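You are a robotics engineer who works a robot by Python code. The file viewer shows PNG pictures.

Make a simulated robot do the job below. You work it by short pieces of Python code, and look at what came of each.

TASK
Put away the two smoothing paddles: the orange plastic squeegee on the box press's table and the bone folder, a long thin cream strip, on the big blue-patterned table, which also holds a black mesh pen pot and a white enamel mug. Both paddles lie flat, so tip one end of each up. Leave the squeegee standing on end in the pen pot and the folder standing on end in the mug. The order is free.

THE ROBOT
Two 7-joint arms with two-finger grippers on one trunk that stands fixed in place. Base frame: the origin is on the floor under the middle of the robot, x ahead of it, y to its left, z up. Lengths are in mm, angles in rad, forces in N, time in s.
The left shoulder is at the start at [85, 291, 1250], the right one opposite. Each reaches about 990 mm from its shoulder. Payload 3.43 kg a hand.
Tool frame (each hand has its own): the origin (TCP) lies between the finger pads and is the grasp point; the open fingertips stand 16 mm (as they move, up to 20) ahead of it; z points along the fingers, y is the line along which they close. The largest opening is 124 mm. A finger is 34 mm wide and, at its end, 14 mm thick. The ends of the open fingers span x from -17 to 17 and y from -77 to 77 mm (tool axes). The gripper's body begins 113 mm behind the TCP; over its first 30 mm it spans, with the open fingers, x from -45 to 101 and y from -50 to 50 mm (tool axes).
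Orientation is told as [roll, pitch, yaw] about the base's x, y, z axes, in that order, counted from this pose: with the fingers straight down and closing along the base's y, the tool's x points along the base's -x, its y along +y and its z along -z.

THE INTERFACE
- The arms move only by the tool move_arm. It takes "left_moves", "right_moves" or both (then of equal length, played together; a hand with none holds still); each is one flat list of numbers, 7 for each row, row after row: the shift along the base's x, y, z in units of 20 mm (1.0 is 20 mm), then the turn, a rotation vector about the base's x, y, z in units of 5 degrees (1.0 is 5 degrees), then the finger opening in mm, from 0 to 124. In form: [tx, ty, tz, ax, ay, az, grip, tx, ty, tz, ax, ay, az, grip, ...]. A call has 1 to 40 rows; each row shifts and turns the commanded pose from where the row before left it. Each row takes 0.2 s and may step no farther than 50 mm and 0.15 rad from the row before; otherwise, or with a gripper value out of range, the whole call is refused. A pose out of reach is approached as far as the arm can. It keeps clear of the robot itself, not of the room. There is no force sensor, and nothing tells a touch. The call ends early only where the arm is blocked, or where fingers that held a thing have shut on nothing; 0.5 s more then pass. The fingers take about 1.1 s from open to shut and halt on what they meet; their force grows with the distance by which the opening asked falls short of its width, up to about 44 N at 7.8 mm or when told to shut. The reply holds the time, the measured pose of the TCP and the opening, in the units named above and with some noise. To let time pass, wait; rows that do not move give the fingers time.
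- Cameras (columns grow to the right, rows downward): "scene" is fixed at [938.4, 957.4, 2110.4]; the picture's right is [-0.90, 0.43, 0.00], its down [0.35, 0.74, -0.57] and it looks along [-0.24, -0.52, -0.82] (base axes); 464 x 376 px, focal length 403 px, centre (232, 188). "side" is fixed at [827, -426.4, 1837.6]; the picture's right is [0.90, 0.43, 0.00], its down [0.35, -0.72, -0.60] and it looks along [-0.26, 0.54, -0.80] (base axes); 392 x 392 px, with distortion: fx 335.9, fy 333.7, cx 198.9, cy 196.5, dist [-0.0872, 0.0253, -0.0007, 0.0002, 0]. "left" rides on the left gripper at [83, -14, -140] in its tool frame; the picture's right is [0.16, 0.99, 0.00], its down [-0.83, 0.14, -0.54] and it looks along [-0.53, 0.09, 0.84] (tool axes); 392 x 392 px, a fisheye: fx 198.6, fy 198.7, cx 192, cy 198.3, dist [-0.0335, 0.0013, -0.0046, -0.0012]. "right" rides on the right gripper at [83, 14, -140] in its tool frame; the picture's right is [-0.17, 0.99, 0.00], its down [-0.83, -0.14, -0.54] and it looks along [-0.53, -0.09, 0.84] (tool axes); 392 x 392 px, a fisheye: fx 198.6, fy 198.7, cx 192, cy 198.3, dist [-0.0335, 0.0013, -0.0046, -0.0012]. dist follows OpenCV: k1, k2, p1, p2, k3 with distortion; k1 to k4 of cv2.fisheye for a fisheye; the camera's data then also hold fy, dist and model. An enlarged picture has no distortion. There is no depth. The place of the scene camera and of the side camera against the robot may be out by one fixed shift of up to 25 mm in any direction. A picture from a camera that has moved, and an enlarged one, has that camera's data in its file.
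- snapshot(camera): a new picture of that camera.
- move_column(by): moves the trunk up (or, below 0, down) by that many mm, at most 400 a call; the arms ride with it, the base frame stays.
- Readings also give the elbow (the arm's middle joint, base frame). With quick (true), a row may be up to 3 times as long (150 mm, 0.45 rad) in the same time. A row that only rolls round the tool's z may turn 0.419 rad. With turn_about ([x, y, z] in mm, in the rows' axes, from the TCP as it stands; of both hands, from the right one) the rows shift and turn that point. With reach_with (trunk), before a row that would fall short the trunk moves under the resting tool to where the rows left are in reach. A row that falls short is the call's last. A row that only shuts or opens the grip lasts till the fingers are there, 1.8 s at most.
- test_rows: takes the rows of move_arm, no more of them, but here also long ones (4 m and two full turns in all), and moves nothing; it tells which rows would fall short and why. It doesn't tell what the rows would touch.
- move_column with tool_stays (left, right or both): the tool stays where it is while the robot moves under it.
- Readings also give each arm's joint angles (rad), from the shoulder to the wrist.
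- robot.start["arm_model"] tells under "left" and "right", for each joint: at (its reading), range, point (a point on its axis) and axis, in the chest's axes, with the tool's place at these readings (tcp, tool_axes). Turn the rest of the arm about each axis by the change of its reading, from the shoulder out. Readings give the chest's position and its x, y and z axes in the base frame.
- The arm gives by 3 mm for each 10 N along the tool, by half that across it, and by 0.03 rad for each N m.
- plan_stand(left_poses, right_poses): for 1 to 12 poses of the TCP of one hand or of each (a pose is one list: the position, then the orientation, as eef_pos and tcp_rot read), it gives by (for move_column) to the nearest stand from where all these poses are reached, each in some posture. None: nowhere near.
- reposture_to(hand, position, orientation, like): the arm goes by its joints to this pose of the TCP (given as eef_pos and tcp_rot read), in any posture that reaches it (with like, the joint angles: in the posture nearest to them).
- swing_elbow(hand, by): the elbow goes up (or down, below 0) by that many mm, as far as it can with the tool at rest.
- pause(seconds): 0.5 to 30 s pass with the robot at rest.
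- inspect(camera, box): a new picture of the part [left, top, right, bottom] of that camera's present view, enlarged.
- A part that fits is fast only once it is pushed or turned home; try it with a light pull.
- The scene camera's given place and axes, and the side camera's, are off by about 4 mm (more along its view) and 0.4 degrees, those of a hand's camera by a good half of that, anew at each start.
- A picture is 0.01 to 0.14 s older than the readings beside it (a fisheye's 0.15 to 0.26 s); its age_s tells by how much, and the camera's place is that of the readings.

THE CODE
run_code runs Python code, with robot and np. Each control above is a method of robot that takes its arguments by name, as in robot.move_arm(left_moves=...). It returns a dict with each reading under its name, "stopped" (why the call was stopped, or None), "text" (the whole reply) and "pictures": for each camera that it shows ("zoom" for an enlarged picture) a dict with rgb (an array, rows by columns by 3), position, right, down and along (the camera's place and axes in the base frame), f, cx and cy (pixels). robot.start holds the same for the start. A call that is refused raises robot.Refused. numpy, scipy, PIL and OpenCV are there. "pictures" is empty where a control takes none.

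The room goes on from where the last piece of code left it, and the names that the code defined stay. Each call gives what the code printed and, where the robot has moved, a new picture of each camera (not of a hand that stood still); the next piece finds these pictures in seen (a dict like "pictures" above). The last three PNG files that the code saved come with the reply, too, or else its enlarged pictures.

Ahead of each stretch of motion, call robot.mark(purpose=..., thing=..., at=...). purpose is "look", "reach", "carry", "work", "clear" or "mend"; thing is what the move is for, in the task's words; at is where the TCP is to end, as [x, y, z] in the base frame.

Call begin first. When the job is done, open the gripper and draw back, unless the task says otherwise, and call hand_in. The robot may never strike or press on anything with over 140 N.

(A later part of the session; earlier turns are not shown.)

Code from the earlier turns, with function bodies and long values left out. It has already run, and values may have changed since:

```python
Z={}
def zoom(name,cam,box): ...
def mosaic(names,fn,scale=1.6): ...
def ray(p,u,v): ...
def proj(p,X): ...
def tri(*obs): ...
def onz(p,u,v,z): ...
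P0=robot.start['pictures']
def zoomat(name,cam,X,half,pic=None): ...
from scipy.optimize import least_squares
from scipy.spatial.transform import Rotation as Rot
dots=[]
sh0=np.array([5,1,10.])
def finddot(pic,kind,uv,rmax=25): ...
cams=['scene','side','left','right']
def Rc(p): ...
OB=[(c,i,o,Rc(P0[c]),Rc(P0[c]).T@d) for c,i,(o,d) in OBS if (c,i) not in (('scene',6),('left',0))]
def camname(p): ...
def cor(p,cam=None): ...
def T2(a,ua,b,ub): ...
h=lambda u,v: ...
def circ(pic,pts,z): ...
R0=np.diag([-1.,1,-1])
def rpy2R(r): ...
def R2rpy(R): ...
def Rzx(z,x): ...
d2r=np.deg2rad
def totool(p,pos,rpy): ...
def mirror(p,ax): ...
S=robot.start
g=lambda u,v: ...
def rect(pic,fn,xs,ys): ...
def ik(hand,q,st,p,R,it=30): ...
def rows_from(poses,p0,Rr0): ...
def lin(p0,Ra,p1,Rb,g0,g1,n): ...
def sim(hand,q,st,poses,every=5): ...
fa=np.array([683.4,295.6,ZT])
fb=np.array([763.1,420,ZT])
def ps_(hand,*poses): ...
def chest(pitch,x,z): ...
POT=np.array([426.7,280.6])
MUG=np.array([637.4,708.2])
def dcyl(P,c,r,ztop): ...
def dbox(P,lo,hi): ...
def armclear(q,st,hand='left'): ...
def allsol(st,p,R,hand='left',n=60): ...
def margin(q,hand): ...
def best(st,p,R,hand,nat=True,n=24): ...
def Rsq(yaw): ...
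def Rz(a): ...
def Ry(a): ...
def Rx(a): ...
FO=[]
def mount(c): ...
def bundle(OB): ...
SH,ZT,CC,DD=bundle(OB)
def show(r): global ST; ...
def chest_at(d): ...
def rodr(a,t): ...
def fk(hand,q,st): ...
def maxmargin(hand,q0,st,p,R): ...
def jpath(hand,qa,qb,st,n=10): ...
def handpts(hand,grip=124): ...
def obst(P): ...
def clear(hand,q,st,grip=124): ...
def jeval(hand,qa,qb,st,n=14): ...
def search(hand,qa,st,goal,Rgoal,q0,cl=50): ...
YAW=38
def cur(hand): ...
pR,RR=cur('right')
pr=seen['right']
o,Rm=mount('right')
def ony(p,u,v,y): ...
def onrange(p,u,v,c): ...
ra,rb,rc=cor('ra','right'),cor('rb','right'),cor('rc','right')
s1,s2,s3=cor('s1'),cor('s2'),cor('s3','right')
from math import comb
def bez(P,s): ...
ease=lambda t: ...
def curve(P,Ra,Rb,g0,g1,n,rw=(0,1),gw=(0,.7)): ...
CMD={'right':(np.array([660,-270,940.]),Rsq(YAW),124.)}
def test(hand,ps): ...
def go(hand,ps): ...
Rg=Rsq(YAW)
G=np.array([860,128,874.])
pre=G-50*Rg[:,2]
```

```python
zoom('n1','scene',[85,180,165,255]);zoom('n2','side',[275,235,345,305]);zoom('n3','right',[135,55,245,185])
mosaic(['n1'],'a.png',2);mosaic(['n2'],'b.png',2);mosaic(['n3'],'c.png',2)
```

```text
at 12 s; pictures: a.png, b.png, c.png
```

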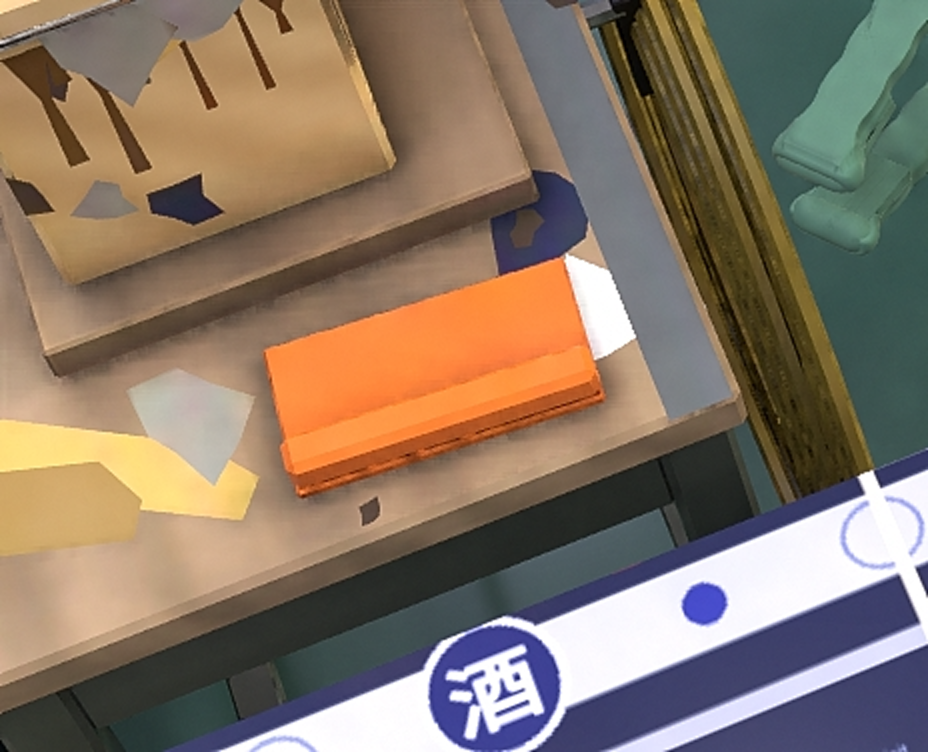

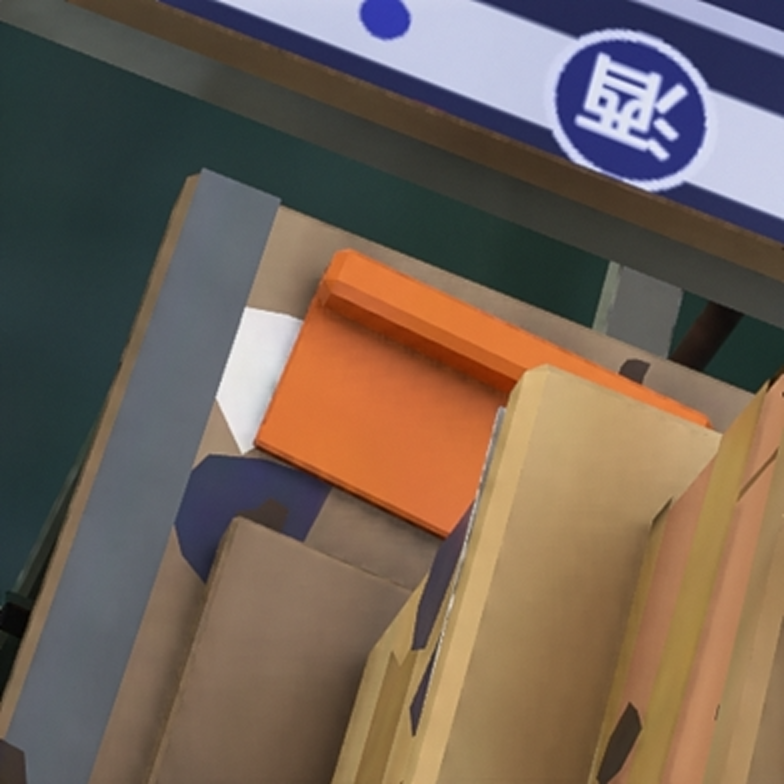

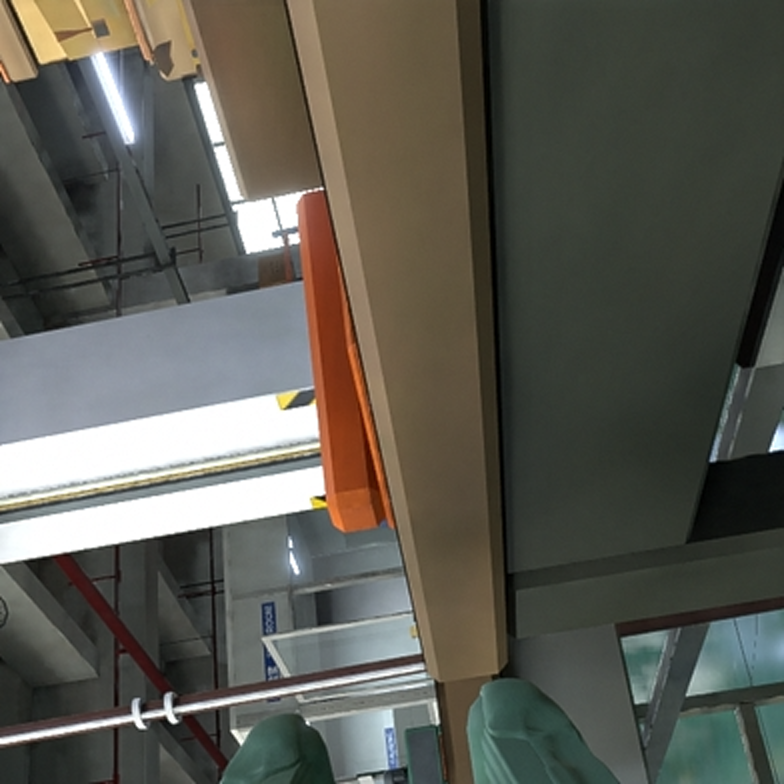

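```python
n1,n2,n3=cor('n1'),cor('n2'),cor('n3','right')
print('blade near -y',tri((n1,*h(562,258)),(n2,*h(257,440))))
print('bar top near -y',tri((n1,*h(580,348)),(n2,*h(331,279))),'+y',tri((n1,*h(587,369)),(n2,*h(346,250))))
print('corners',[onz(n1,*h(*uv),874).round(1) for uv in((563,258),(265,351),(605,399),(298,494))])
print('press corner',tri((n1,*h(738,398)),(n2,*h(200,171)),(n3,*h(424,676))))
print('hand cam: bar top near +y',ony(n3,*h(331,526),147),'near -y',ony(n3,*h(327,492),137),'far',ony(n3,*h(298,204),133),'table top',ony(n3,*h(424,676),165))
def Rbar(th,yaw=0): return Rz(yaw)@Rzx([np.cos(d2r(th)),0,-np.sin(d2r(th))],[0,0,1])
for th in (10,20,30,40):
    print(th,'right',ps_('right',([925,142,897],Rbar(th))),'left',ps_('left',([925,142,897],Rbar(th))),'pot',[(ph,ps_('left',([427,281,985],Rz(ph)@Ry(90)@Rbar(th)),([427,281,1095],Rz(ph)@Ry(90)@Rbar(th)))[4:]) for ph in (0,45,90,135,180)])
for d in (-175,-100,0):
    for th in (15,25,35):
        st=chest_at(d);m=maxmargin('left',[2.3,.2,-2,1.3,-.5,-.8,0],st,[925,142,897],Rbar(th));print(d,th,'grasp',m,armclear(m[1],st))
for d in (-175,-80,0,100,180):
    for th in (20,30):
        print(d,th,'pot',[(ph,[maxmargin('left',[2.7,.8,-1.8,2.2,-1.2,.4,d2r(ph)],chest_at(d),[420,290,z],Rz(ph)@Ry(90)@Rbar(th))[0] for z in (985,1095)]) for ph in (0,45,70,90,110,135)])
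```

```text
blade near -y (array([925.5,  89.3, 876. ]), [0.1, 0.1])
bar top near -y (array([930.7, 139. , 890.6]), [0.6, 0.6]) +y (array([931.6, 149.2, 891.8]), [0.1, 0.1])
corners [array([925.1,  88.1, 874. ]), array([1034. ,   80.4,  874. ]), array([929.5, 152.1, 874. ]), array([1038.9,  143.1,  874. ])]
press corner (array([887.7, 168.5, 871. ]), [2.0, 0.4, 2.2])
hand cam: bar top near +y [928.6 147.  890.9] near -y [931.3 137.  889.7] far [1035.6  133.   889.8] table top [888.1 165.  871.6]
10 right by: None left by: -100.0 pot [(0, '100.0'), (45, '0.0'), (90, '0.0'), (135, '0.0'), (180, 'None')]
20 right by: None left by: -100.0 pot [(0, '100.0'), (45, '0.0'), (90, '0.0'), (135, '-100.0'), (180, 'None')]
30 right by: None left by: -100.0 pot [(0, '200.0'), (45, '0.0'), (90, '0.0'), (135, '-100.0'), (180, 'None')]
40 right by: None left by: -100.0 pot [(0, '200.0'), (45, '0.0'), (90, '0.0'), (135, '-200.0'), (180, 'None')]
-175 15 grasp (0.83, array([ 2.03,  0.43, -1.53,  1.42, -0.11, -0.99, -1.51]), array([ 472.,  422., 1003.])) (86, 100)
-175 25 grasp (0.79, array([ 2.09,  0.39, -1.4 ,  1.35, -0.58, -0.93, -1.25]), array([ 481.,  407., 1026.])) (93, 128)
-175 35 grasp (0.62, array([ 2.35,  0.29, -1.71,  1.21, -0.85, -0.61, -0.83]), array([ 493.,  372., 1114.])) (139, 150)
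-100 15 grasp (0.77, array([ 1.88,  0.37, -1.61,  1.28,  0.1 , -0.9 , -1.62]), array([ 456.,  401., 1039.])) (79, 100)
-100 25 grasp (0.76, array([ 1.92,  0.36, -1.46,  1.25, -0.32, -0.88, -1.42]), array([ 463.,  396., 1057.])) (106, 129)
-100 35 grasp (0.7, array([ 1.98,  0.3 , -1.38,  1.12, -0.68, -0.79, -1.26]), array([ 475.,  373., 1083.])) (126, 146)
0 15 grasp (0.64, array([ 1.67,  0.23, -1.68,  0.95,  0.26, -0.72, -1.63]), array([ 431.,  349., 1088.])) (81, 101)
0 25 grasp (0.65, array([ 1.71,  0.25, -1.54,  0.98, -0.07, -0.73, -1.55]), array([ 438.,  355., 1106.])) (116, 125)
0 35 grasp (0.61, array([ 1.76,  0.21, -1.4 ,  0.9 , -0.39, -0.7 , -1.48]), array([ 447.,  340., 1125.])) (150, 155)
-175 20 pot [(0, [-0.09, -0.34]), (45, [-0.02, -0.25]), (70, [0.02, -0.19]), (90, [0.04, -0.16]), (110, [0.05, -0.14]), (135, [-0.04, -0.16])]
-175 30 pot [(0, [-0.11, -0.39]), (45, [0.0, -0.25]), (70, [0.08, -0.13]), (90, [0.14, -0.06]), (110, [0.05, -0.04]), (135, [-0.12, -0.07])]
-80 20 pot [(0, [0.12, -0.09]), (45, [0.17, -0.02]), (70, [0.2, 0.02]), (90, [0.14, 0.05]), (110, [0.03, 0.05]), (135, [-0.08, 0.03])]
-80 30 pot [(0, [0.12, -0.09]), (45, [0.2, 0.01]), (70, [0.26, 0.08]), (90, [0.17, 0.13]), (110, [0.03, 0.12]), (135, [-0.15, -0.04])]
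0 20 pot [(0, [0.29, 0.1]), (45, [0.33, 0.15]), (70, [0.27, 0.18]), (90, [0.18, 0.2]), (110, [0.08, 0.11]), (135, [-0.03, -0.01])]
0 30 pot [(0, [0.25, 0.11]), (45, [0.37, 0.18]), (70, [0.36, 0.24]), (90, [0.23, 0.23]), (110, [0.08, 0.09]), (135, [-0.08, -0.08])]
100 20 pot [(0, [0.32, 0.29]), (45, [0.41, 0.36]), (70, [0.41, 0.34]), (90, [0.32, 0.24]), (110, [0.23, 0.14]), (135, [0.12, 0.03])]
100 30 pot [(0, [0.27, 0.23]), (45, [0.42, 0.36]), (70, [0.5, 0.41]), (90, [0.38, 0.29]), (110, [0.24, 0.14]), (135, [0.08, -0.03])]
180 20 pot [(0, [0.34, 0.31]), (45, [0.46, 0.4]), (70, [0.53, 0.42]), (90, [0.48, 0.34]), (110, [0.39, 0.24]), (135, [0.29, 0.13])]
180 30 pot [(0, [0.29, 0.25]), (45, [0.46, 0.4]), (70, [0.58, 0.5]), (90, [0.54, 0.39]), (110, [0.42, 0.25]), (135, [0.27, 0.08])]
at 12 s; pictures: scene, side
```

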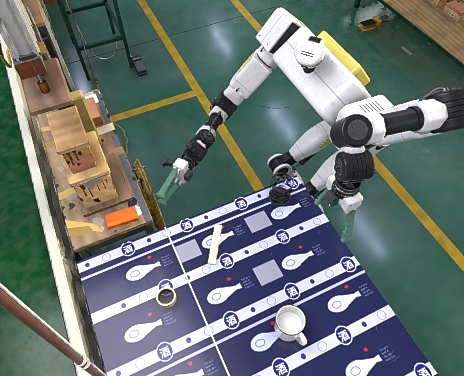

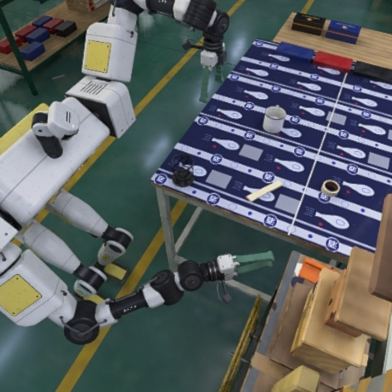

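```python
st0=robot.start
TH=22;SY=-4.3
Rb=Rbar(TH,SY);Gb=np.array([925,144,898.]);preb=Gb-80*Rb[:,2]+[0,0,15]
qstay=np.array(S['left_joint angles']);qride,_=ik('left',ST['left_joint angles'],st0,np.array([420,542,1280.]),R0,100);print(qride.round(2))
def ik_fix(hand,q0,st,p,R,j,val):
    def r(q):
        t,Rt,_,_=fk(hand,q,st);return np.r_[(t-p)/300,Rot.from_matrix(Rt@R.T).as_rotvec(),(q[j]-val)]
    s=least_squares(r,q0);return s.x,s.cost
for nm,qa in(('stay',qstay),('ride',qride)):
  for p,yw,th in (([620,400,1080],-25,35),([640,380,1130],-25,35),([700,320,1060],-20,30),([560,440,1100],-35,40)):
    for q1 in (1.6,1.9,2.2):
        q,c=ik_fix('left',[q1,1.1,-q1+.6,2,-.6,-.5,-1],st0,np.array(p),Rbar(th,yw),0,q1)
        print(nm,p,q.round(2),round(c,4),'elb',fk('left',q,st0)[2][3].round(),np.round(jeval('left',qa,q,st0)[:4]))
```

```text
[ 0.5   2.53  0.11  1.71 -1.43  0.96  1.85]
stay [620, 400, 1080] [ 1.6   1.46 -0.96  2.15 -0.75 -0.18 -1.42] 0.0 elb [ 154.  670. 1234.] [ 65.  33. 107. 302.]
stay [620, 400, 1080] [ 1.9   1.48 -1.29  2.15 -0.71 -0.18 -1.41] 0.0 elb [ 153.  671. 1246.] [ 71.  38. 101. 318.]
stay [620, 400, 1080] [ 2.2   1.48 -1.61  2.16 -0.67 -0.17 -1.4 ] 0.0 elb [ 152.  671. 1256.] [ 76.  44.  93. 337.]
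stay [640, 380, 1130] [ 1.6   1.31 -0.71  2.11 -1.03 -0.19 -1.34] 0.0 elb [ 202.  657. 1214.] [ 64.  38. 130. 328.]
stay [640, 380, 1130] [ 1.9   1.37 -1.09  2.12 -0.91 -0.17 -1.31] 0.0 elb [ 192.  662. 1244.] [ 69.  42. 124. 342.]
stay [640, 380, 1130] [ 2.2   1.38 -1.44  2.12 -0.84 -0.16 -1.29] 0.0 elb [ 187.  663. 1265.] [ 73.  49. 117. 359.]
stay [700, 320, 1060] [ 1.6   1.14 -1.    2.05 -0.71 -0.51 -1.42] 0.0 elb [ 255.  629. 1177.] [102.  50.  65. 446.]
stay [700, 320, 1060] [ 1.9   1.19 -1.4   2.06 -0.58 -0.48 -1.36] 0.0 elb [ 256.  635. 1221.] [106.  56.  58. 458.]
stay [700, 320, 1060] [ 2.2   1.18 -1.78  2.06 -0.46 -0.47 -1.31] 0.0 elb [ 260.  635. 1261.] [111.  65.  49. 470.]
stay [560, 440, 1100] [ 1.6   1.63 -0.89  2.12 -0.83  0.17 -1.56] 0.0 elb [  96.  676. 1268.] [ 38.  23. 125. 207.]
stay [560, 440, 1100] [ 1.9   1.62 -1.17  2.12 -0.85  0.16 -1.56] 0.0 elb [  97.  677. 1261.] [ 43.  27. 125. 227.]
stay [560, 440, 1100] [ 2.2   1.62 -1.46  2.12 -0.87  0.16 -1.57] 0.0 elb [  98.  677. 1255.] [ 47.  32. 125. 251.]
ride [620, 400, 1080] [ 1.6   1.46 -0.96  2.15 -0.75 -0.18 -1.42] 0.0 elb [ 154.  670. 1234.] [167.  18. 114. 521.]
ride [620, 400, 1080] [ 1.9   1.48 -1.29  2.15 -0.71 -0.18 -1.41] 0.0 elb [ 153.  671. 1246.] [186.  25. 109. 565.]
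ride [620, 400, 1080] [ 2.2   1.48 -1.61  2.16 -0.67 -0.17 -1.4 ] 0.0 elb [ 152.  671. 1256.] [203.  34. 104. 609.]
ride [640, 380, 1130] [ 1.6   1.31 -0.71  2.11 -1.03 -0.19 -1.34] 0.0 elb [ 202.  657. 1214.] [162.  37. 139. 519.]
ride [640, 380, 1130] [ 1.9   1.37 -1.09  2.12 -0.91 -0.17 -1.31] 0.0 elb [ 192.  662. 1244.] [177.  44. 133. 563.]
ride [640, 380, 1130] [ 2.2   1.38 -1.44  2.12 -0.84 -0.16 -1.29] 0.0 elb [ 187.  663. 1265.] [193.  55. 129. 607.]
ride [700, 320, 1060] [ 1.6   1.14 -1.    2.05 -0.71 -0.51 -1.42] 0.0 elb [ 255.  629. 1177.] [213.  39.  80. 679.]
ride [700, 320, 1060] [ 1.9   1.19 -1.4   2.06 -0.58 -0.48 -1.36] 0.0 elb [ 256.  635. 1221.] [228.  46.  70. 717.]
ride [700, 320, 1060] [ 2.2   1.18 -1.78  2.06 -0.46 -0.47 -1.31] 0.0 elb [ 260.  635. 1261.] [241.  57.  56. 752.]
ride [560, 440, 1100] [ 1.6   1.63 -0.89  2.12 -0.83  0.17 -1.56] 0.0 elb [  96.  676. 1268.] [134.   6. 125. 413.]
ride [560, 440, 1100] [ 1.9   1.62 -1.17  2.12 -0.85  0.16 -1.56] 0.0 elb [  97.  677. 1261.] [154.  12. 125. 460.]
ride [560, 440, 1100] [ 2.2   1.62 -1.46  2.12 -0.87  0.16 -1.57] 0.0 elb [  98.  677. 1255.] [173.  19. 125. 508.]
at 12 s; pictures: none, as the robot has not moved
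```

```python
park=np.array([630,-160,880.])
robot.mark(purpose='clear',thing='orange plastic squeegee',at=park.tolist())
p0=CMD['right'][0]
go('right',curve([p0,p0-110*Rg[:,2],park],Rg,Rg,26,26,11))
robot.mark(purpose='reach',thing='orange plastic squeegee',at=Gb.tolist())
show(robot.move_column(by=175,tool_stays='left'))
```

```text
max step 47.9 0.0
every row is in reach
time: 14.3
left_eef_pos: [419.9, 542.2, 1105.2]
left_tcp_rot: [-0.001, 0.0, -0.004]
left_gripper_width: 124.0
left_joint angles: [0.75, 2.491, 0.094, 1.806, -1.466, 0.93, 1.871]
left_elbow: [128.5, 521.4, 1390.0]
right_eef_pos: [630.0, -159.4, 880.1]
right_tcp_rot: [-1.572, 0.001, 2.231]
right_gripper_width: 25.3
right_joint angles: [0.915, 0.881, -0.649, 2.253, 0.042, -0.319, -0.752]
right_elbow: [200.8, -577.1, 833.9]
right joints allow a turn about the tool's z of: [3.84, -2.269]
trunk travel left (down, up): [-231.0, 360.0]
chest position: [102.7, 0.0, 1093.6]
chest axes: [[0.778, 0.0, -0.6282], [0.0, 1.0, 0.0], [0.6282, 0.0, 0.778]]
stopped None err [0.  0.6 0.1] [-0.     -0.0016 -0.003 ]
time: 17.5
left_eef_pos: [420.7, 542.7, 1104.5]
left_tcp_rot: [-0.001, 0.0, -0.004]
left_gripper_width: 124.0
left_joint angles: [0.429, 2.224, 0.093, 2.023, -1.22, 0.559, 2.19]
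left_elbow: [137.1, 595.6, 1480.1]
right_eef_pos: [630.3, -161.3, 1054.5]
right_tcp_rot: [-1.572, 0.001, 2.231]
right_gripper_width: 25.3
right_joint angles: [0.761, 0.749, -0.48, 2.173, -0.161, -0.305, -0.745]
right_elbow: [177.8, -540.0, 971.7]
trunk travel left (down, up): [-406.0, 185.0]
chest position: [68.8, -0.8, 1259.9]
chest axes: [[0.8613, 0.0, -0.508], [0.0, 1.0, 0.0], [0.508, 0.0, 0.8613]]
at 18 s; pictures: scene, right, side
```

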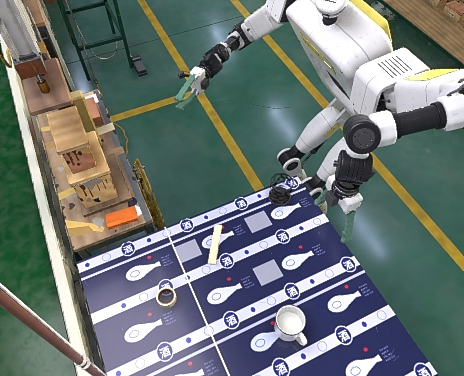

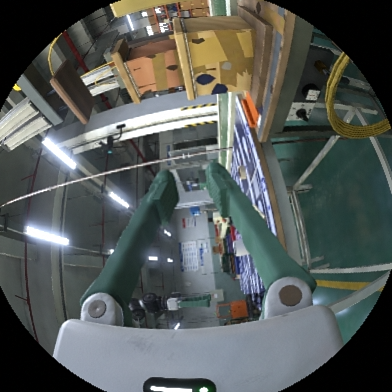

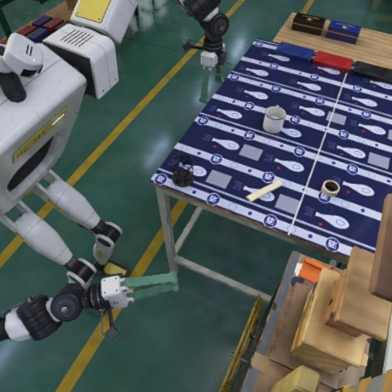

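```python
p=np.array([650,370,1105.]);Rr=Rbar(35,-22)
for q1 in (1.2,1.7,2.6,2.2):
    q,c=ik_fix('left',[q1,1.1,-q1+.6,2,-.6,-.5,-1],ST,p,Rr,0,q1)
    ev=jeval('left',ST['left_joint angles'],q,ST);print(q.round(2),round(c,4),np.round(ev[:4]))
sim('left',q,ST,lin(p,Rr,preb,Rb,0,0,10)+lin(preb,Rb,Gb,Rb,0,0,5))
assert ev[2]>70
try:
    show(robot.reposture_to(hand='left',position=p.tolist(),orientation=R2rpy(Rr).tolist(),like=q.tolist()))
    CMD['left']=(p,Rr,124.)
    ps=lin(p,Rr,preb,Rb,124,40,10)+lin(preb,Rb,Gb,Rb,40,40,5)
    sim('left',ST['left_joint angles'],ST,ps);test('left',ps)
except robot.Refused as ex: print('refused',ex)
```

```text
[ 1.21  0.86  0.    2.09 -1.54 -0.45 -1.42] 0.0001 [ 69.  54. 110. 334.]
[ 1.7   1.3  -0.92  2.13 -0.94 -0.29 -1.29] 0.0 [ 77.  56. 108. 359.]
[ 2.6   1.33 -2.    2.14 -0.67 -0.25 -1.23] 0.0 [ 92.  83.  80. 420.]
[ 2.2   1.35 -1.52  2.14 -0.78 -0.27 -1.26] 0.0 [ 85.  69.  94. 392.]
5 [ 751.  260. 1024.] [ 1.99  0.94 -1.62  1.94 -0.45 -0.73 -1.27] elb [ 337.  582. 1218.] j5 [ 508.  367. 1184.] err 0.0
10 [851. 150. 943.] [ 1.84  0.48 -1.74  1.47 -0.05 -0.9  -1.41] elb [ 428.  440. 1152.] j5 [ 587.  232. 1063.] err 0.0
15 [925. 144. 898.] [ 1.79  0.29 -1.76  1.02 -0.01 -0.65 -1.41] elb [ 444.  369. 1128.] j5 [ 646.  213. 1021.] err 0.0
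time: 23.5
left_eef_pos: [650.2, 369.6, 1105.9]
left_tcp_rot: [-0.005, 0.957, 2.751]
left_gripper_width: 124.0
left_joint angles: [2.1, 1.34, -1.401, 2.131, -0.813, -0.271, -1.265]
left_elbow: [205.5, 657.5, 1252.5]
right_eef_pos: [630.7, -161.2, 1054.9]
right_tcp_rot: [-1.572, 0.001, 2.231]
right_gripper_width: 25.3
right_joint angles: [0.761, 0.745, -0.476, 2.173, -0.162, -0.305, -0.747]
right_elbow: [178.0, -541.3, 971.8]
trunk travel left (down, up): [-406.0, 185.0]
chest position: [68.8, -1.0, 1260.1]
chest axes: [[0.8614, 0.0, -0.508], [0.0, 1.0, 0.0002], [0.508, -0.0002, 0.8614]]
5 [ 751.  260. 1024.] [ 1.9   0.94 -1.51  1.94 -0.49 -0.74 -1.31] elb [ 333.  582. 1201.] j5 [ 508.  369. 1182.] err 0.0
10 [851. 150. 943.] [ 1.78  0.49 -1.66  1.47 -0.03 -0.91 -1.5 ] elb [ 422.  442. 1136.] j5 [ 585.  233. 1057.] err 0.0
15 [925. 144. 898.] [ 1.75  0.29 -1.68  1.02  0.01 -0.65 -1.5 ] elb [ 439.  371. 1116.] j5 [ 644.  214. 1017.] err 0.0
max step 34.0 0.038
every row is in reach
at 24 s; pictures: scene, left, side
```

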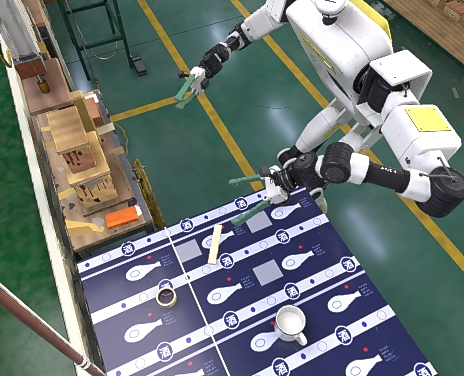

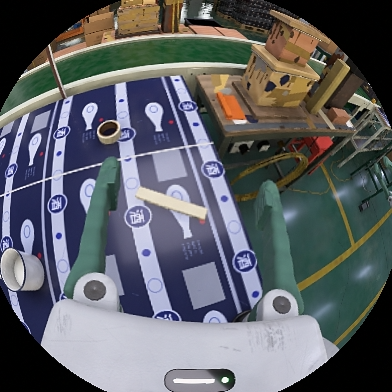

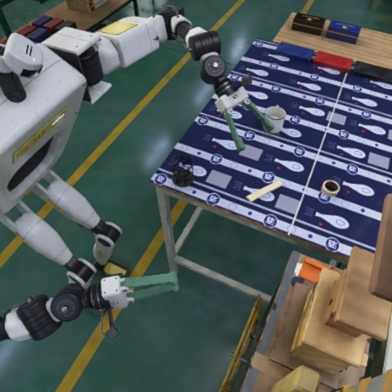

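```python
def adddots(cam,p,maxd=700,half=28):
    new=[]
    for i,(k,_) in enumerate(dots):
        X=np.r_[DD[i],ZT];v_=X-p['position']
        if np.linalg.norm(v_)>maxd or v_@p['along']<0.45*np.linalg.norm(v_):continue
        u,v=proj(p,X)[0]
        if not(8<u<384 and 8<v<315):continue
        try:z=zoomat('t',cam,X,half,p)
        except Exception:continue
        uv=proj(cor(z,cam),X)[0];f=finddot(z,k,uv,18)
        if f: new.append((cam,i,z['position'],Rc(z),Rc(z).T@ray(z,*f[1])[1]));print(i,(f[1]-uv).round(1),f[2],round(z['f']))
    return new
pl=seen['left'];OB+=adddots('left',pl)
zoomat('fl1','left',(fa+fb)/2,45,pl);zoomat('sl1','left',[980,120,880],22,pl)
SH,ZT,CC,DD=bundle(OB)
TH=18;Rb=Rbar(TH,SY);Gb=np.array([932,143.5,897.]);preb=Gb-62*Rb[:,2]+[0,0,12]
p0=CMD['left'][0]
go('left',curve([p0,[720,230,1010],preb-45*Rb[:,2]+[0,5,8],preb],CMD['left'][1],Rb,124,40,16,rw=(0,.85)));
print(armclear(ST['left_joint angles'],ST))
```

```text
0 [-5.1  1.3] 1175 860
1 [-1.6 -3.2] 1516 1326
2 [ 2.2 -5.6] 813 1156
3 [ 4.1 -5.7] 275 850
5 [-6.5 -5. ] 1884 1165
6 [ 1.5 -7.2] 378 826
8 [-5.5 -7. ] 792 670
9 [-1.6 -7.9] 455 660
13 [  7.5 -10.1] 111 1073
14 [ 0.5 -8.2] 312 845
16 [-1.9 -7.1] 177 523
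17 [ 2.3 -6.3] 501 1116
shift [5.8 5.9 3.5] zt 872.1 +- 1.6 xy sd [0.9 0.6] cost 44.9 pad [  4.74  55.74 -22.93] dot1 [709.4 244.9]
[[-0.4085 -0.6531  0.0719  0.0054 -0.0005  0.0022]
 [ 0.3809 -0.4421  1.6803  0.0018 -0.0005  0.0003]
 [ 1.7529  1.133   0.3416 -0.     -0.0034 -0.0009]
 [-0.4755  0.5694  3.7869 -0.0005  0.0027  0.0036]]
max step 40.5 0.049
every row is in reach
time: 27.0
left_eef_pos: [873.4, 146.9, 926.7]
left_tcp_rot: [-0.002, 1.26, 3.061]
left_gripper_width: 38.9
left_joint angles: [1.758, 0.429, -1.728, 1.333, 0.162, -0.833, -1.58]
left_elbow: [421.8, 420.8, 1120.4]
right_eef_pos: [630.7, -161.1, 1055.0]
right_tcp_rot: [-1.572, 0.001, 2.231]
right_gripper_width: 25.3
right_joint angles: [0.759, 0.745, -0.478, 2.171, -0.162, -0.304, -0.749]
right_elbow: [180.1, -539.3, 973.1]
left joints allow a turn about the tool's z of: [2.443, -4.189]
trunk travel left (down, up): [-406.0, 185.0]
chest position: [67.9, 0.2, 1261.0]
chest axes: [[0.8619, 0.0001, -0.507], [0.0, 1.0, 0.0001], [0.507, -0.0001, 0.8619]]
stopped None err [ 0.2 -1.  -1.5] [ 0.0004 -0.0034 -0.0036]
(109, 126)
at 27 s; pictures: scene, left, side, 301_zoom.png, 302_zoom.png, 303_zoom.png
```

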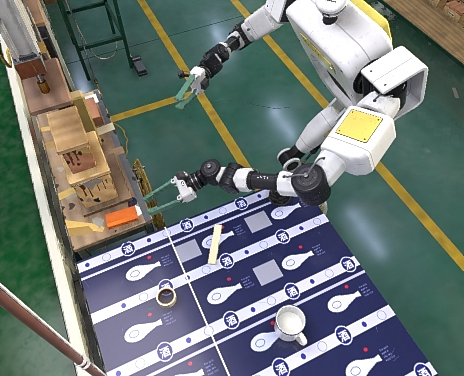

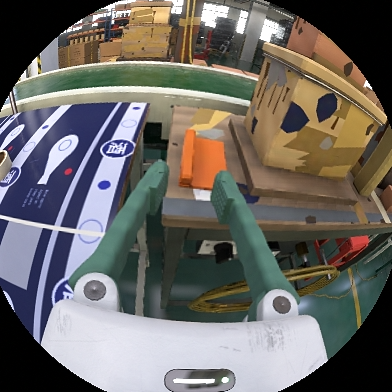

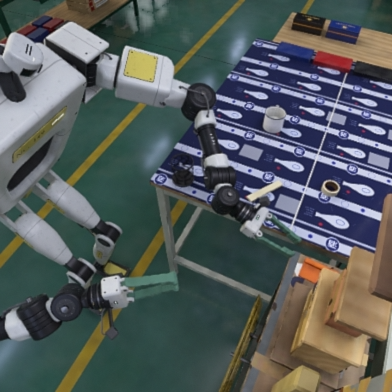

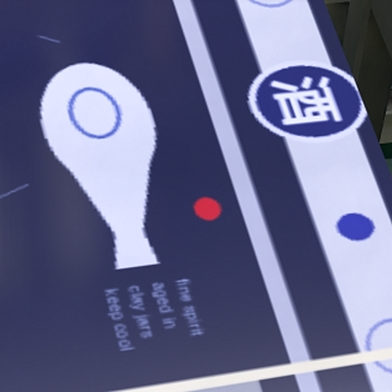

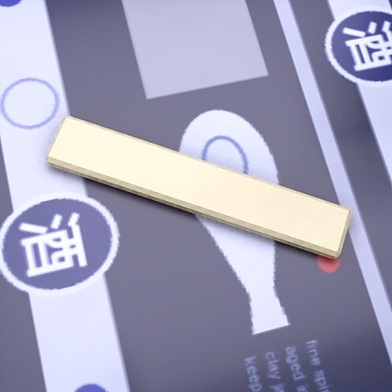

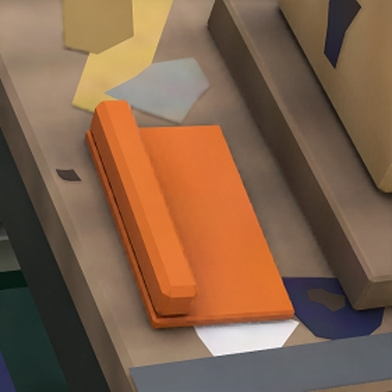

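```python
def bundle(OB):
    N=len(dots);views=[];vi=[]
    for c,i,o,R,d in OB:
        if c in('left','right'):
            key=(c,*np.round(o,1))
            if key not in views:views.append(key)
            vi.append(views.index(key))
        else:vi.append(-1)
    V=len(views)
    def un(x): return x[:3],x[3],x[4:28].reshape(4,6),x[31:31+2*N].reshape(N,2),x[31+2*N:].reshape(V,6)
    def res(x):
        sh,zt,C,D,W=un(x);r=[sh/15,(W[:,:3]/1.2).ravel(),(W[:,3:]/.003).ravel()]
        for k,c in enumerate(cams):
            r.append(C[k,:3]/(np.array([2.5,2.5,4.]) if k<2 else np.array([1.5,1.5,2.2])));r.append(C[k,3:]/(0.005 if k<2 else 0.0035))
        RR=Rot.from_rotvec(C[:,3:]).as_matrix();RW=Rot.from_rotvec(W[:,3:]).as_matrix()
        for (c,i,o,R,d),w in zip(OB,vi):
            k=cams.index(c);oo=o+R@C[k,:3]+(sh if k<2 else W[w,:3]);dd=R@RR[k]@d
            if k>=2:dd=RW[w]@dd
            v=np.array([*D[i],zt])-oo;v/=np.linalg.norm(v);r.append((v-dd/np.linalg.norm(dd))/(0.0003 if k<2 else 0.0008))
        for c,sg,j,d in FO:
            k=cams.index(c);o,R=mount(c);v=np.array([j*x[28],sg*x[29],x[30]])-o-R@C[k,:3];r.append((v/np.linalg.norm(v)-R@RR[k]@d/np.linalg.norm(d))/0.002)
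        r.append(((D-np.array([X[:2] for _,X in dots]))/200).ravel())
        return np.concatenate(r)
    x0=np.concatenate([sh0,[869],np.zeros(24),[5,57,-22],DD.ravel(),np.zeros(6*V)])
    s=least_squares(res,x0,loss='soft_l1',f_scale=2,x_scale='jac')
    sd=np.sqrt(np.diag(np.linalg.inv(s.jac.T@s.jac)))
    sh,zt,C,D,W=un(s.x);print('shift',sh.round(1),'zt',round(zt,1),'+-',sd[3].round(1),'cost',round(s.cost,1),'pad',s.x[28:31].round(2),'dot1',D[1].round(1));print(C.round(4));print(W.round(4))
    global VW;VW=dict(zip(views,W))
    return sh,zt,C,D
OB=[o for o in OB if not(o[0]=='left' and o[1]==13 and o[2][0]>400)]
pl=seen['left'];OB+=adddots('left',pl,600)
SH,ZT,CC,DD=bundle(OB)
def corv(p,cam):
    if isinstance(p,str):p=Z[p]
    q=cor(p,cam);w=VW.get((cam,*np.round(p['position'],1)))
    if w is not None:
        q['position']=q['position']+w[:3]
        for k in('right','down','along'):q[k]=Rot.from_rotvec(w[3:]).apply(q[k])
    return q
zoom('g1','left',[135,110,245,220]);zoom('g2','scene',[100,180,170,240]);zoom('g3','side',[268,228,328,288])
mosaic(['g1'],'a.png',2);mosaic(['g2'],'b.png',2);mosaic(['g3'],'c.png',2)
```

```text
2 [-3.5  9.3] 3417 1060
3 [-3.   5.7] 560 930
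6 [-2.6  3.8] 258 469
14 [-2.6  3.6] 237 402
17 [-3.2  6.7] 1076 780
shift [4.6 6.  3.3] zt 872.5 +- 1.7 cost 9.0 pad [  4.8   56.46 -22.18] dot1 [708.2 244.7]
[[-0.0395 -0.6315 -0.6719  0.0057 -0.0006  0.0028]
 [ 0.4436  0.0055  1.5607  0.0025 -0.0006  0.0006]
 [ 1.4915  0.6818 -0.8961  0.0002 -0.0018  0.0003]
 [-0.212   0.2478  2.6405  0.0008  0.0009  0.002 ]]
[[-0.2338  0.7285  0.2554  0.0001  0.0003 -0.0029]
 [ 0.2278  0.2093  0.3443  0.0018  0.     -0.0009]
 [-0.3837 -0.5596 -0.7577 -0.0016  0.0021  0.0055]
 [ 0.3575 -0.4046  0.107  -0.0002 -0.0012 -0.0003]]
at 27 s; pictures: a.png, b.png, c.png
```

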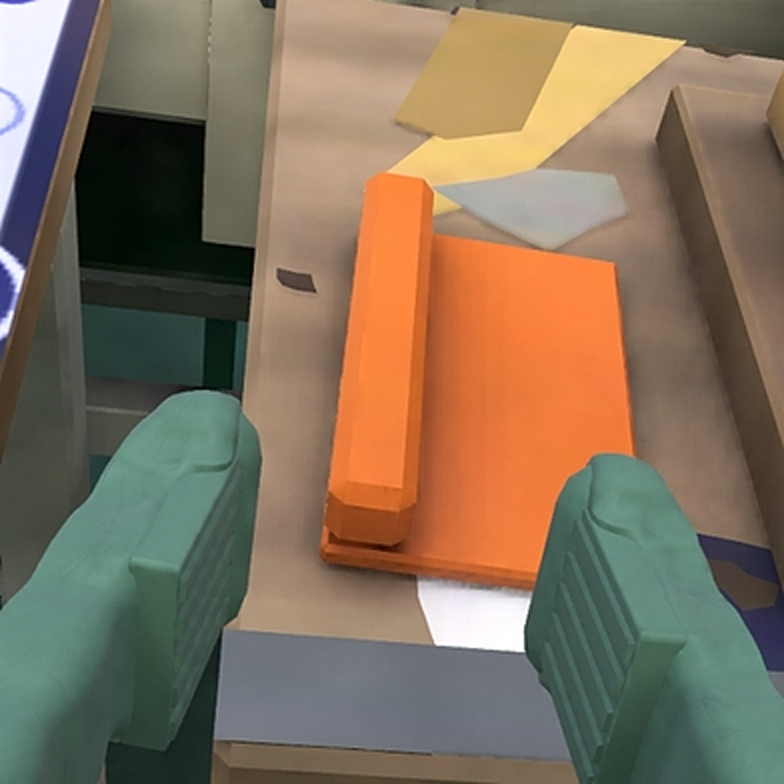

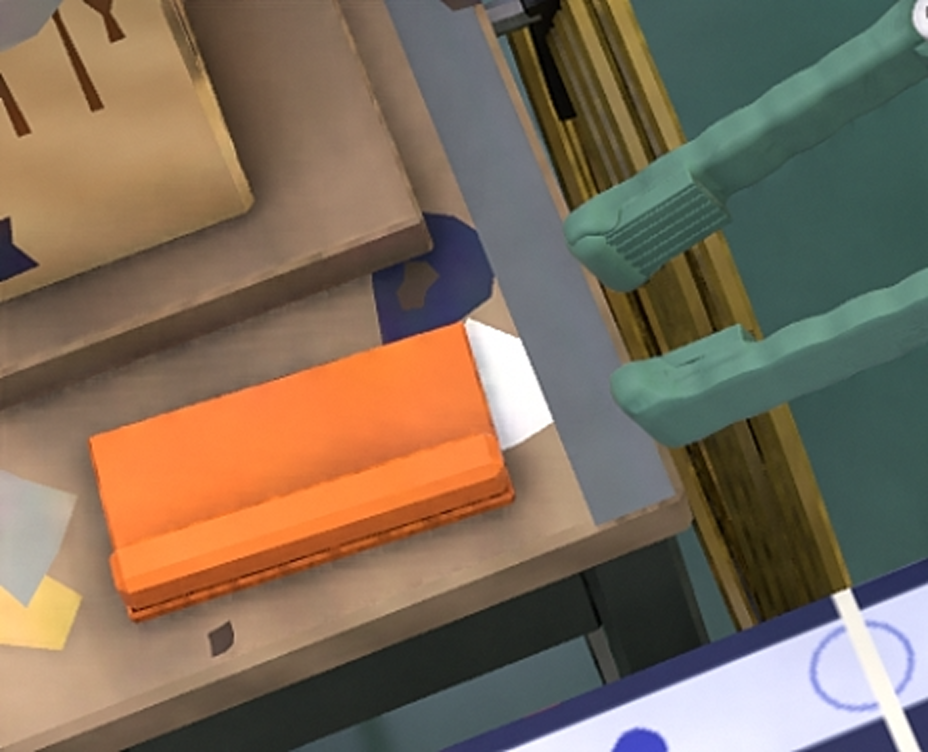

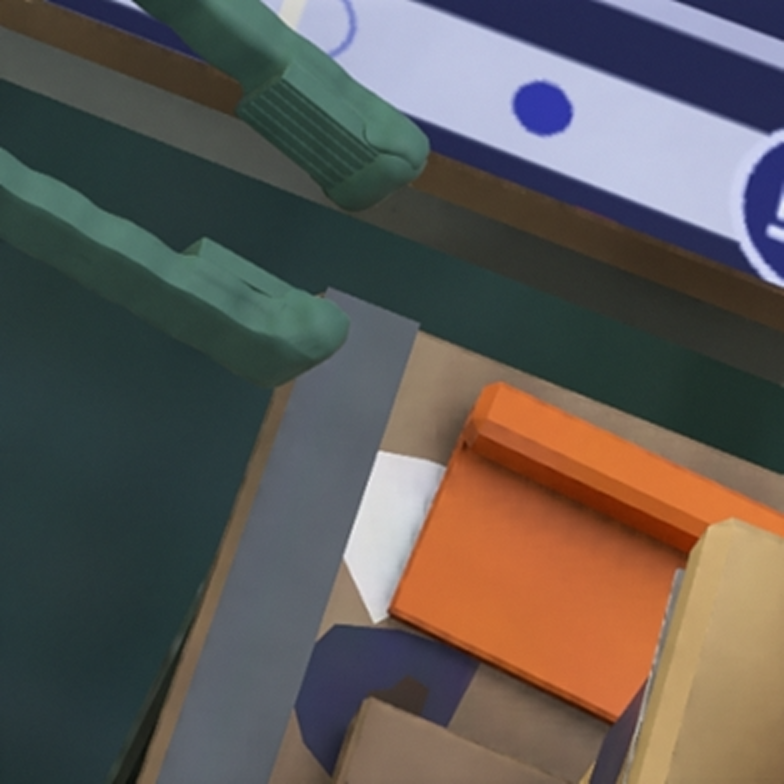

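```python
g1,g2,g3=corv('g1','left'),cor('g2'),cor('g3')
pa=tri((g1,*h(171,563)),(g2,*h(741,324)),(g3,*h(286,67)));pb=tri((g1,*h(641,638)),(g2,*h(693,179)),(g3,*h(203,238)))
print('pad back upper corners',pa,pb)
print('pad back lower +y',tri((g1,*h(165,749)),(g3,*h(240,112))))
mid=(pa[0]+pb[0])/2;print('mid in commanded tool frame',(Rb.T@(mid-preb)).round(1))
b1=tri((g1,*h(347,482)),(g2,*h(492,462)),(g3,*h(499,382)));b2=tri((g1,*h(402,486)),(g2,*h(484,437)),(g3,*h(482,417)))
b3=tri((g1,*h(385,174)),(g2,*h(126,577)));b4=tri((g1,*h(421,179)),(g2,*h(118,551)))
print('bar top',b1,b2,b3,b4)
print('blade near +y top',tri((g1,*h(325,543)),(g2,*h(510,487))),'far -y top',tri((g1,*h(613,263)),(g2,*h(93,440))),'near -y',tri((g2,*h(461,324)),(g3,*h(393,608))))
print('table marks',tri((g1,*h(437,646)),(g2,*h(554,421)),(g3,*h(379,451))),tri((g1,*h(223,629)),(g2,*h(596,526)),(g3,*h(419,323))))
t1=totool(cor('g1','left'),preb,R2rpy(Rb));o,Rm=mount('left')
def intool(p,cam):
    if isinstance(p,str):p=Z[p]
    o,Rm=mount(cam);q=dict(p);q['position']=o;q['right'],q['down'],q['along']=Rm.T;return cor(q,cam)
t1=intool('g1','left')
print('pad back by symmetry',tri((t1,*h(171,563)),(mirror(t1,0),*h(165,749)),(mirror(t1,1),*h(641,638))))
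# finger's inner face as seen by the scene camera, on the pad's plane
t2=totool(g2,preb,R2rpy(Rb));yb=(Rb.T@(pb[0]-preb))[1]
for nm,uv in dict(back_up=(693,179),back_low=(730,222),front_up=(607,233),front_low=(645,279),tip_up=(577,240),tip_mid=(589,266),tip_low=(612,288),low=(632,290)).items(): print(nm,ony(t2,*h(*uv),yb-(0 if 'back' in nm else 2)))
```

```text
pad back upper corners (array([856.9, 175. , 950.2]), [0.5, 0.1, 0.5]) (array([852.8, 122.9, 948.6]), [0.4, 0.4, 0.1])
pad back lower +y (array([850.9, 174.8, 924.3]), [0.6, 0.6])
mid in commanded tool frame [ 14.5   0.3 -24. ]
bar top (array([931.4, 149.7, 892.6]), [0.3, 0.2, 0.2]) (array([930.8, 139.7, 892. ]), [0.9, 0.7, 0.9]) (array([1035.1,  141.1,  892. ]), [0.4, 0.4]) (array([1034.7,  132.4,  892.2]), [0.1, 0.1])
blade near +y top (array([929. , 151.5, 879. ]), [0.5, 0.5]) far -y top (array([1032.6,   82.5,  877.3]), [0.6, 0.6]) near -y (array([925.3,  89.8, 876.1]), [0.2, 0.2])
table marks (array([911.2, 130.6, 872.5]), [0.3, 0.4, 0.3]) (array([911.1, 169.4, 872.6]), [0.2, 0.2, 0.1])
pad back by symmetry (array([ 12.5, -26.1, -21.3]), [0.8, 0.3, 0.6])
back_up [ 14.4  26.5 -24. ]
back_low [-11.6  26.5 -22.5]
front_up [13.3 24.5  4.7]
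front_low [-14.2  24.5   7.1]
tip_up [16.9 24.5 12.4]
tip_mid [ 3.6 24.5 15.7]
tip_low [-10.7  24.5  16. ]
low [-16.   24.5  12.3]
at 27 s; pictures: none, as the robot has not moved
```

```python
Gb=np.array([934,144.7,896.5])
robot.mark(purpose='reach',thing='orange plastic squeegee',at=Gb.tolist())
go('left',curve([preb,Gb],Rb,Rb,40,34,7))
def look3(X,hs=30,box=[135,120,255,240],sfx=''):
    zoom('g1'+sfx,'left',box);zoomat('g2'+sfx,'scene',np.array(X)-[5,1,12],hs,P0['scene']);zoomat('g3'+sfx,'side',np.array(X)-[5,1,12],hs,P0['side'])
    mosaic(['g1'+sfx],'a.png',2);mosaic(['g2'+sfx],'b.png',2);mosaic(['g3'+sfx],'c.png',2)
look3([950,135,890])
zoomat('r','right',[940,135,890],20);mosaic(['g3','r'],'c.png',2)
```

```text
max step 15.3 0.0
every row is in reach
time: 28.8
left_eef_pos: [934.4, 144.8, 895.7]
left_tcp_rot: [-0.002, 1.26, 3.061]
left_gripper_width: 34.8
left_joint angles: [1.723, 0.26, -1.712, 0.941, 0.14, -0.611, -1.546]
left_elbow: [435.1, 360.6, 1106.6]
right_eef_pos: [630.4, -159.3, 1054.8]
right_tcp_rot: [-1.572, 0.001, 2.231]
right_gripper_width: 25.3
right_joint angles: [0.759, 0.745, -0.478, 2.171, -0.162, -0.304, -0.749]
right_elbow: [180.1, -539.3, 973.1]
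left joints allow a turn about the tool's z of: [2.443, -4.014]
trunk travel left (down, up): [-406.0, 185.0]
chest position: [67.9, 0.2, 1261.0]
chest axes: [[0.8619, 0.0, -0.507], [0.0, 1.0, 0.0001], [0.507, 0.0, 0.8619]]
stopped None err [ 0.4  0.1 -0.8] [ 0.0004 -0.0034 -0.0036]
at 29 s; pictures: scene, left, side, a.png, b.png, c.png
```

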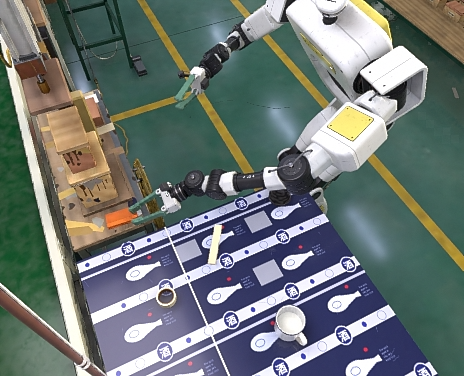

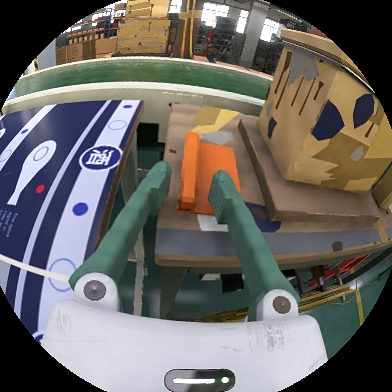

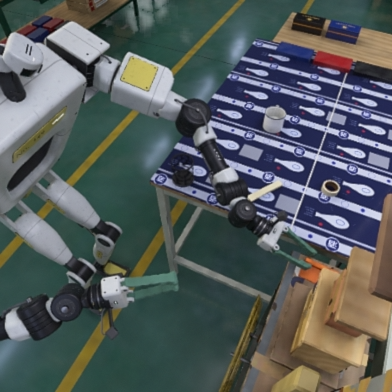

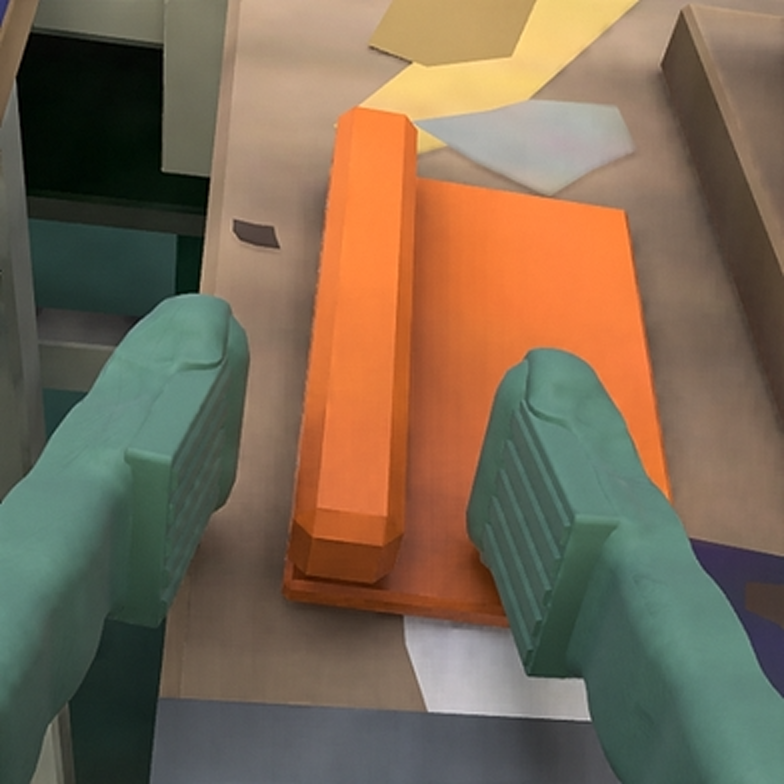

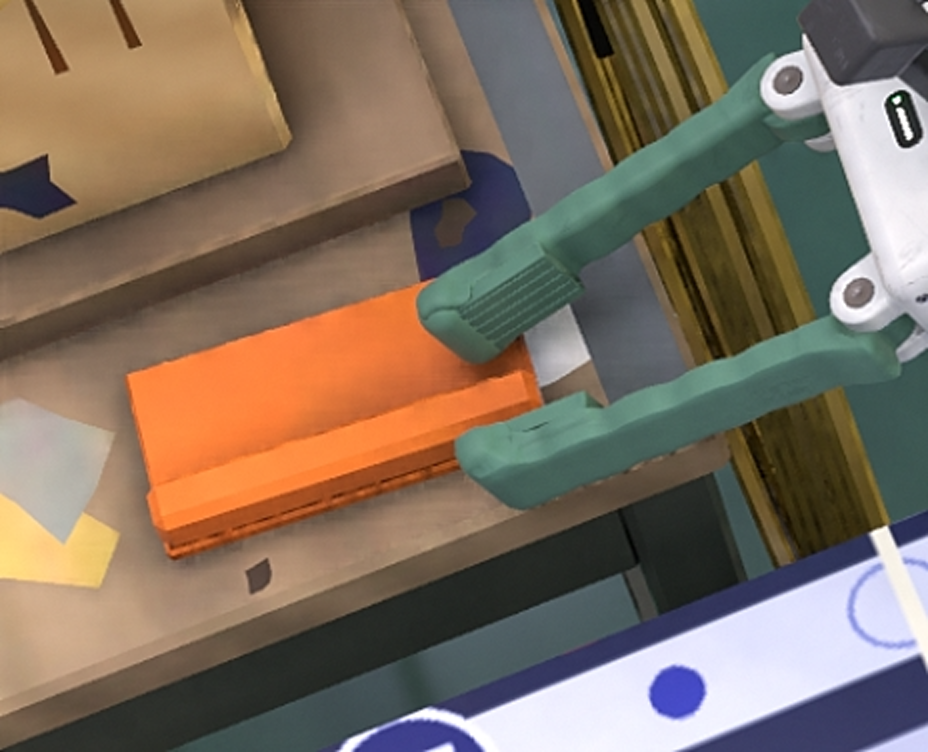

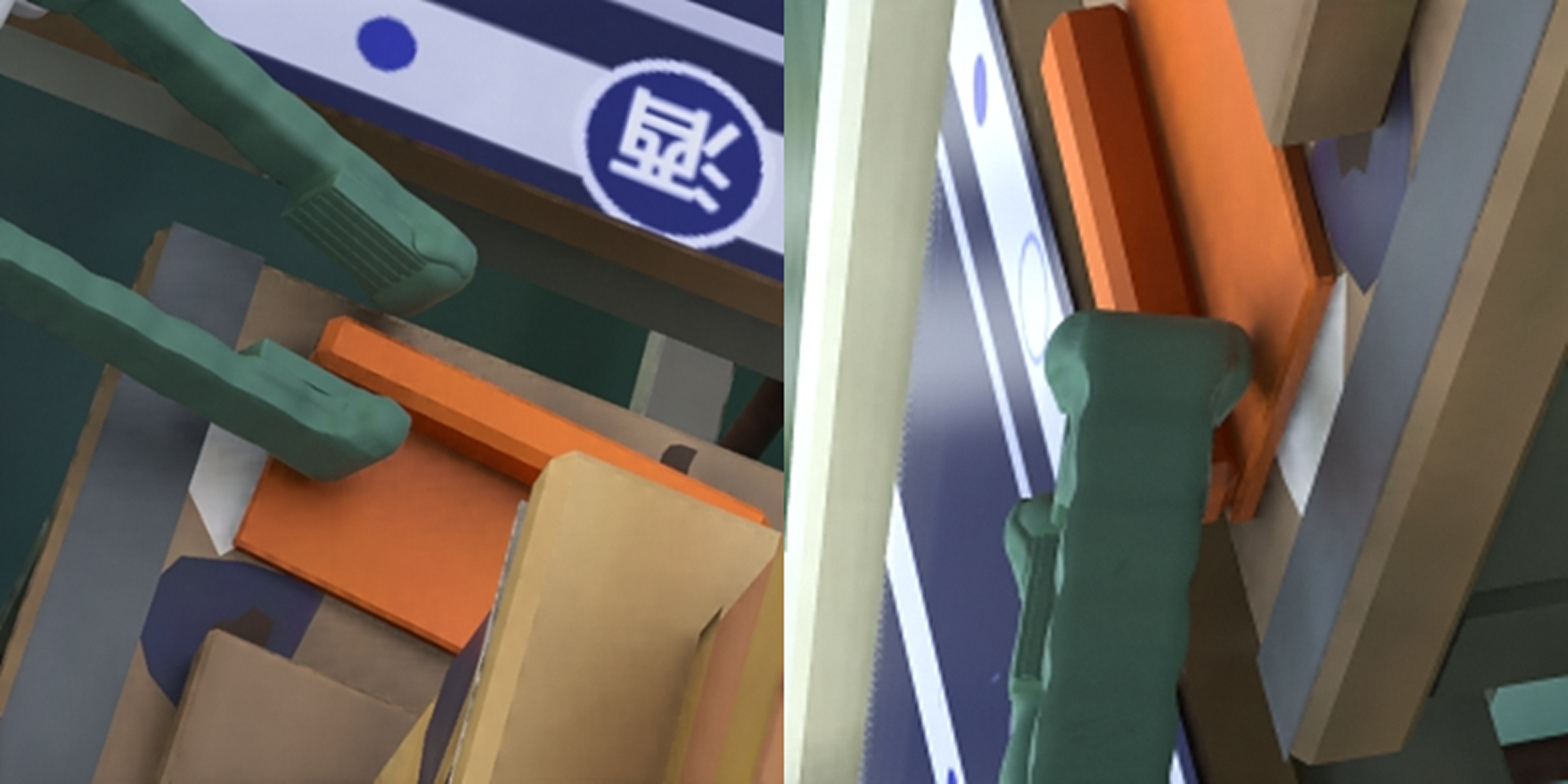

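```python
Z['pre1']=Z['g1']
go('left',[(Gb,Rb,0.)])
zoom('k0','left',[135,120,255,240])
assert 10<ST['left_gripper_width']<24
lift=Gb+[-45,12,60]
robot.mark(purpose='carry',thing='orange plastic squeegee',at=[427,281,1095])
go('left',curve([Gb,Gb+[0,0,35],lift],Rb,Rb,0,0,7))
look3(lift+[20,-10,-8]);mosaic(['k0','g1'],'a.png',2)
```

```text
max step 0.0 0.0
every row is in reach
time: 29.7
left_eef_pos: [934.4, 144.8, 895.6]
left_tcp_rot: [-0.002, 1.26, 3.061]
left_gripper_width: 15.9
left_joint angles: [1.723, 0.26, -1.712, 0.939, 0.14, -0.611, -1.546]
left_elbow: [435.1, 360.6, 1106.6]
right_eef_pos: [630.4, -159.3, 1054.7]
right_tcp_rot: [-1.572, 0.001, 2.231]
right_gripper_width: 25.3
right_joint angles: [0.759, 0.745, -0.478, 2.171, -0.162, -0.304, -0.749]
right_elbow: [180.1, -539.3, 973.1]
left joints allow a turn about the tool's z of: [2.443, -4.014]
trunk travel left (down, up): [-406.0, 185.0]
chest position: [67.9, 0.3, 1261.0]
chest axes: [[0.8619, 0.0, -0.507], [0.0, 1.0, 0.0], [0.507, 0.0, 0.8619]]
stopped None err [ 0.4  0.1 -0.9] [ 0.0004 -0.0034 -0.0036]
max step 17.4 0.0
every row is in reach
time: 31.4
left_eef_pos: [888.8, 157.0, 957.0]
left_tcp_rot: [-0.002, 1.258, 3.062]
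left_gripper_width: 15.9
left_joint angles: [1.785, 0.445, -1.667, 1.326, 0.075, -0.808, -1.567]
left_elbow: [429.7, 429.6, 1137.0]
right_eef_pos: [630.4, -159.3, 1054.7]
right_tcp_rot: [-1.57, 0.001, 2.23]
right_gripper_width: 25.3
right_joint angles: [0.759, 0.745, -0.478, 2.169, -0.162, -0.302, -0.749]
right_elbow: [180.1, -539.3, 973.1]
left joints allow a turn about the tool's z of: [2.443, -4.014]
trunk travel left (down, up): [-406.0, 185.0]
chest position: [67.8, 0.4, 1261.0]
chest axes: [[0.862, -0.0001, -0.507], [0.0, 1.0, -0.0001], [0.507, 0.0, 0.862]]
stopped None err [-0.2  0.3  0.5] [ 0.0005 -0.0014 -0.0026]
at 31 s; pictures: scene, left, side, b.png, c.png, a.png
```

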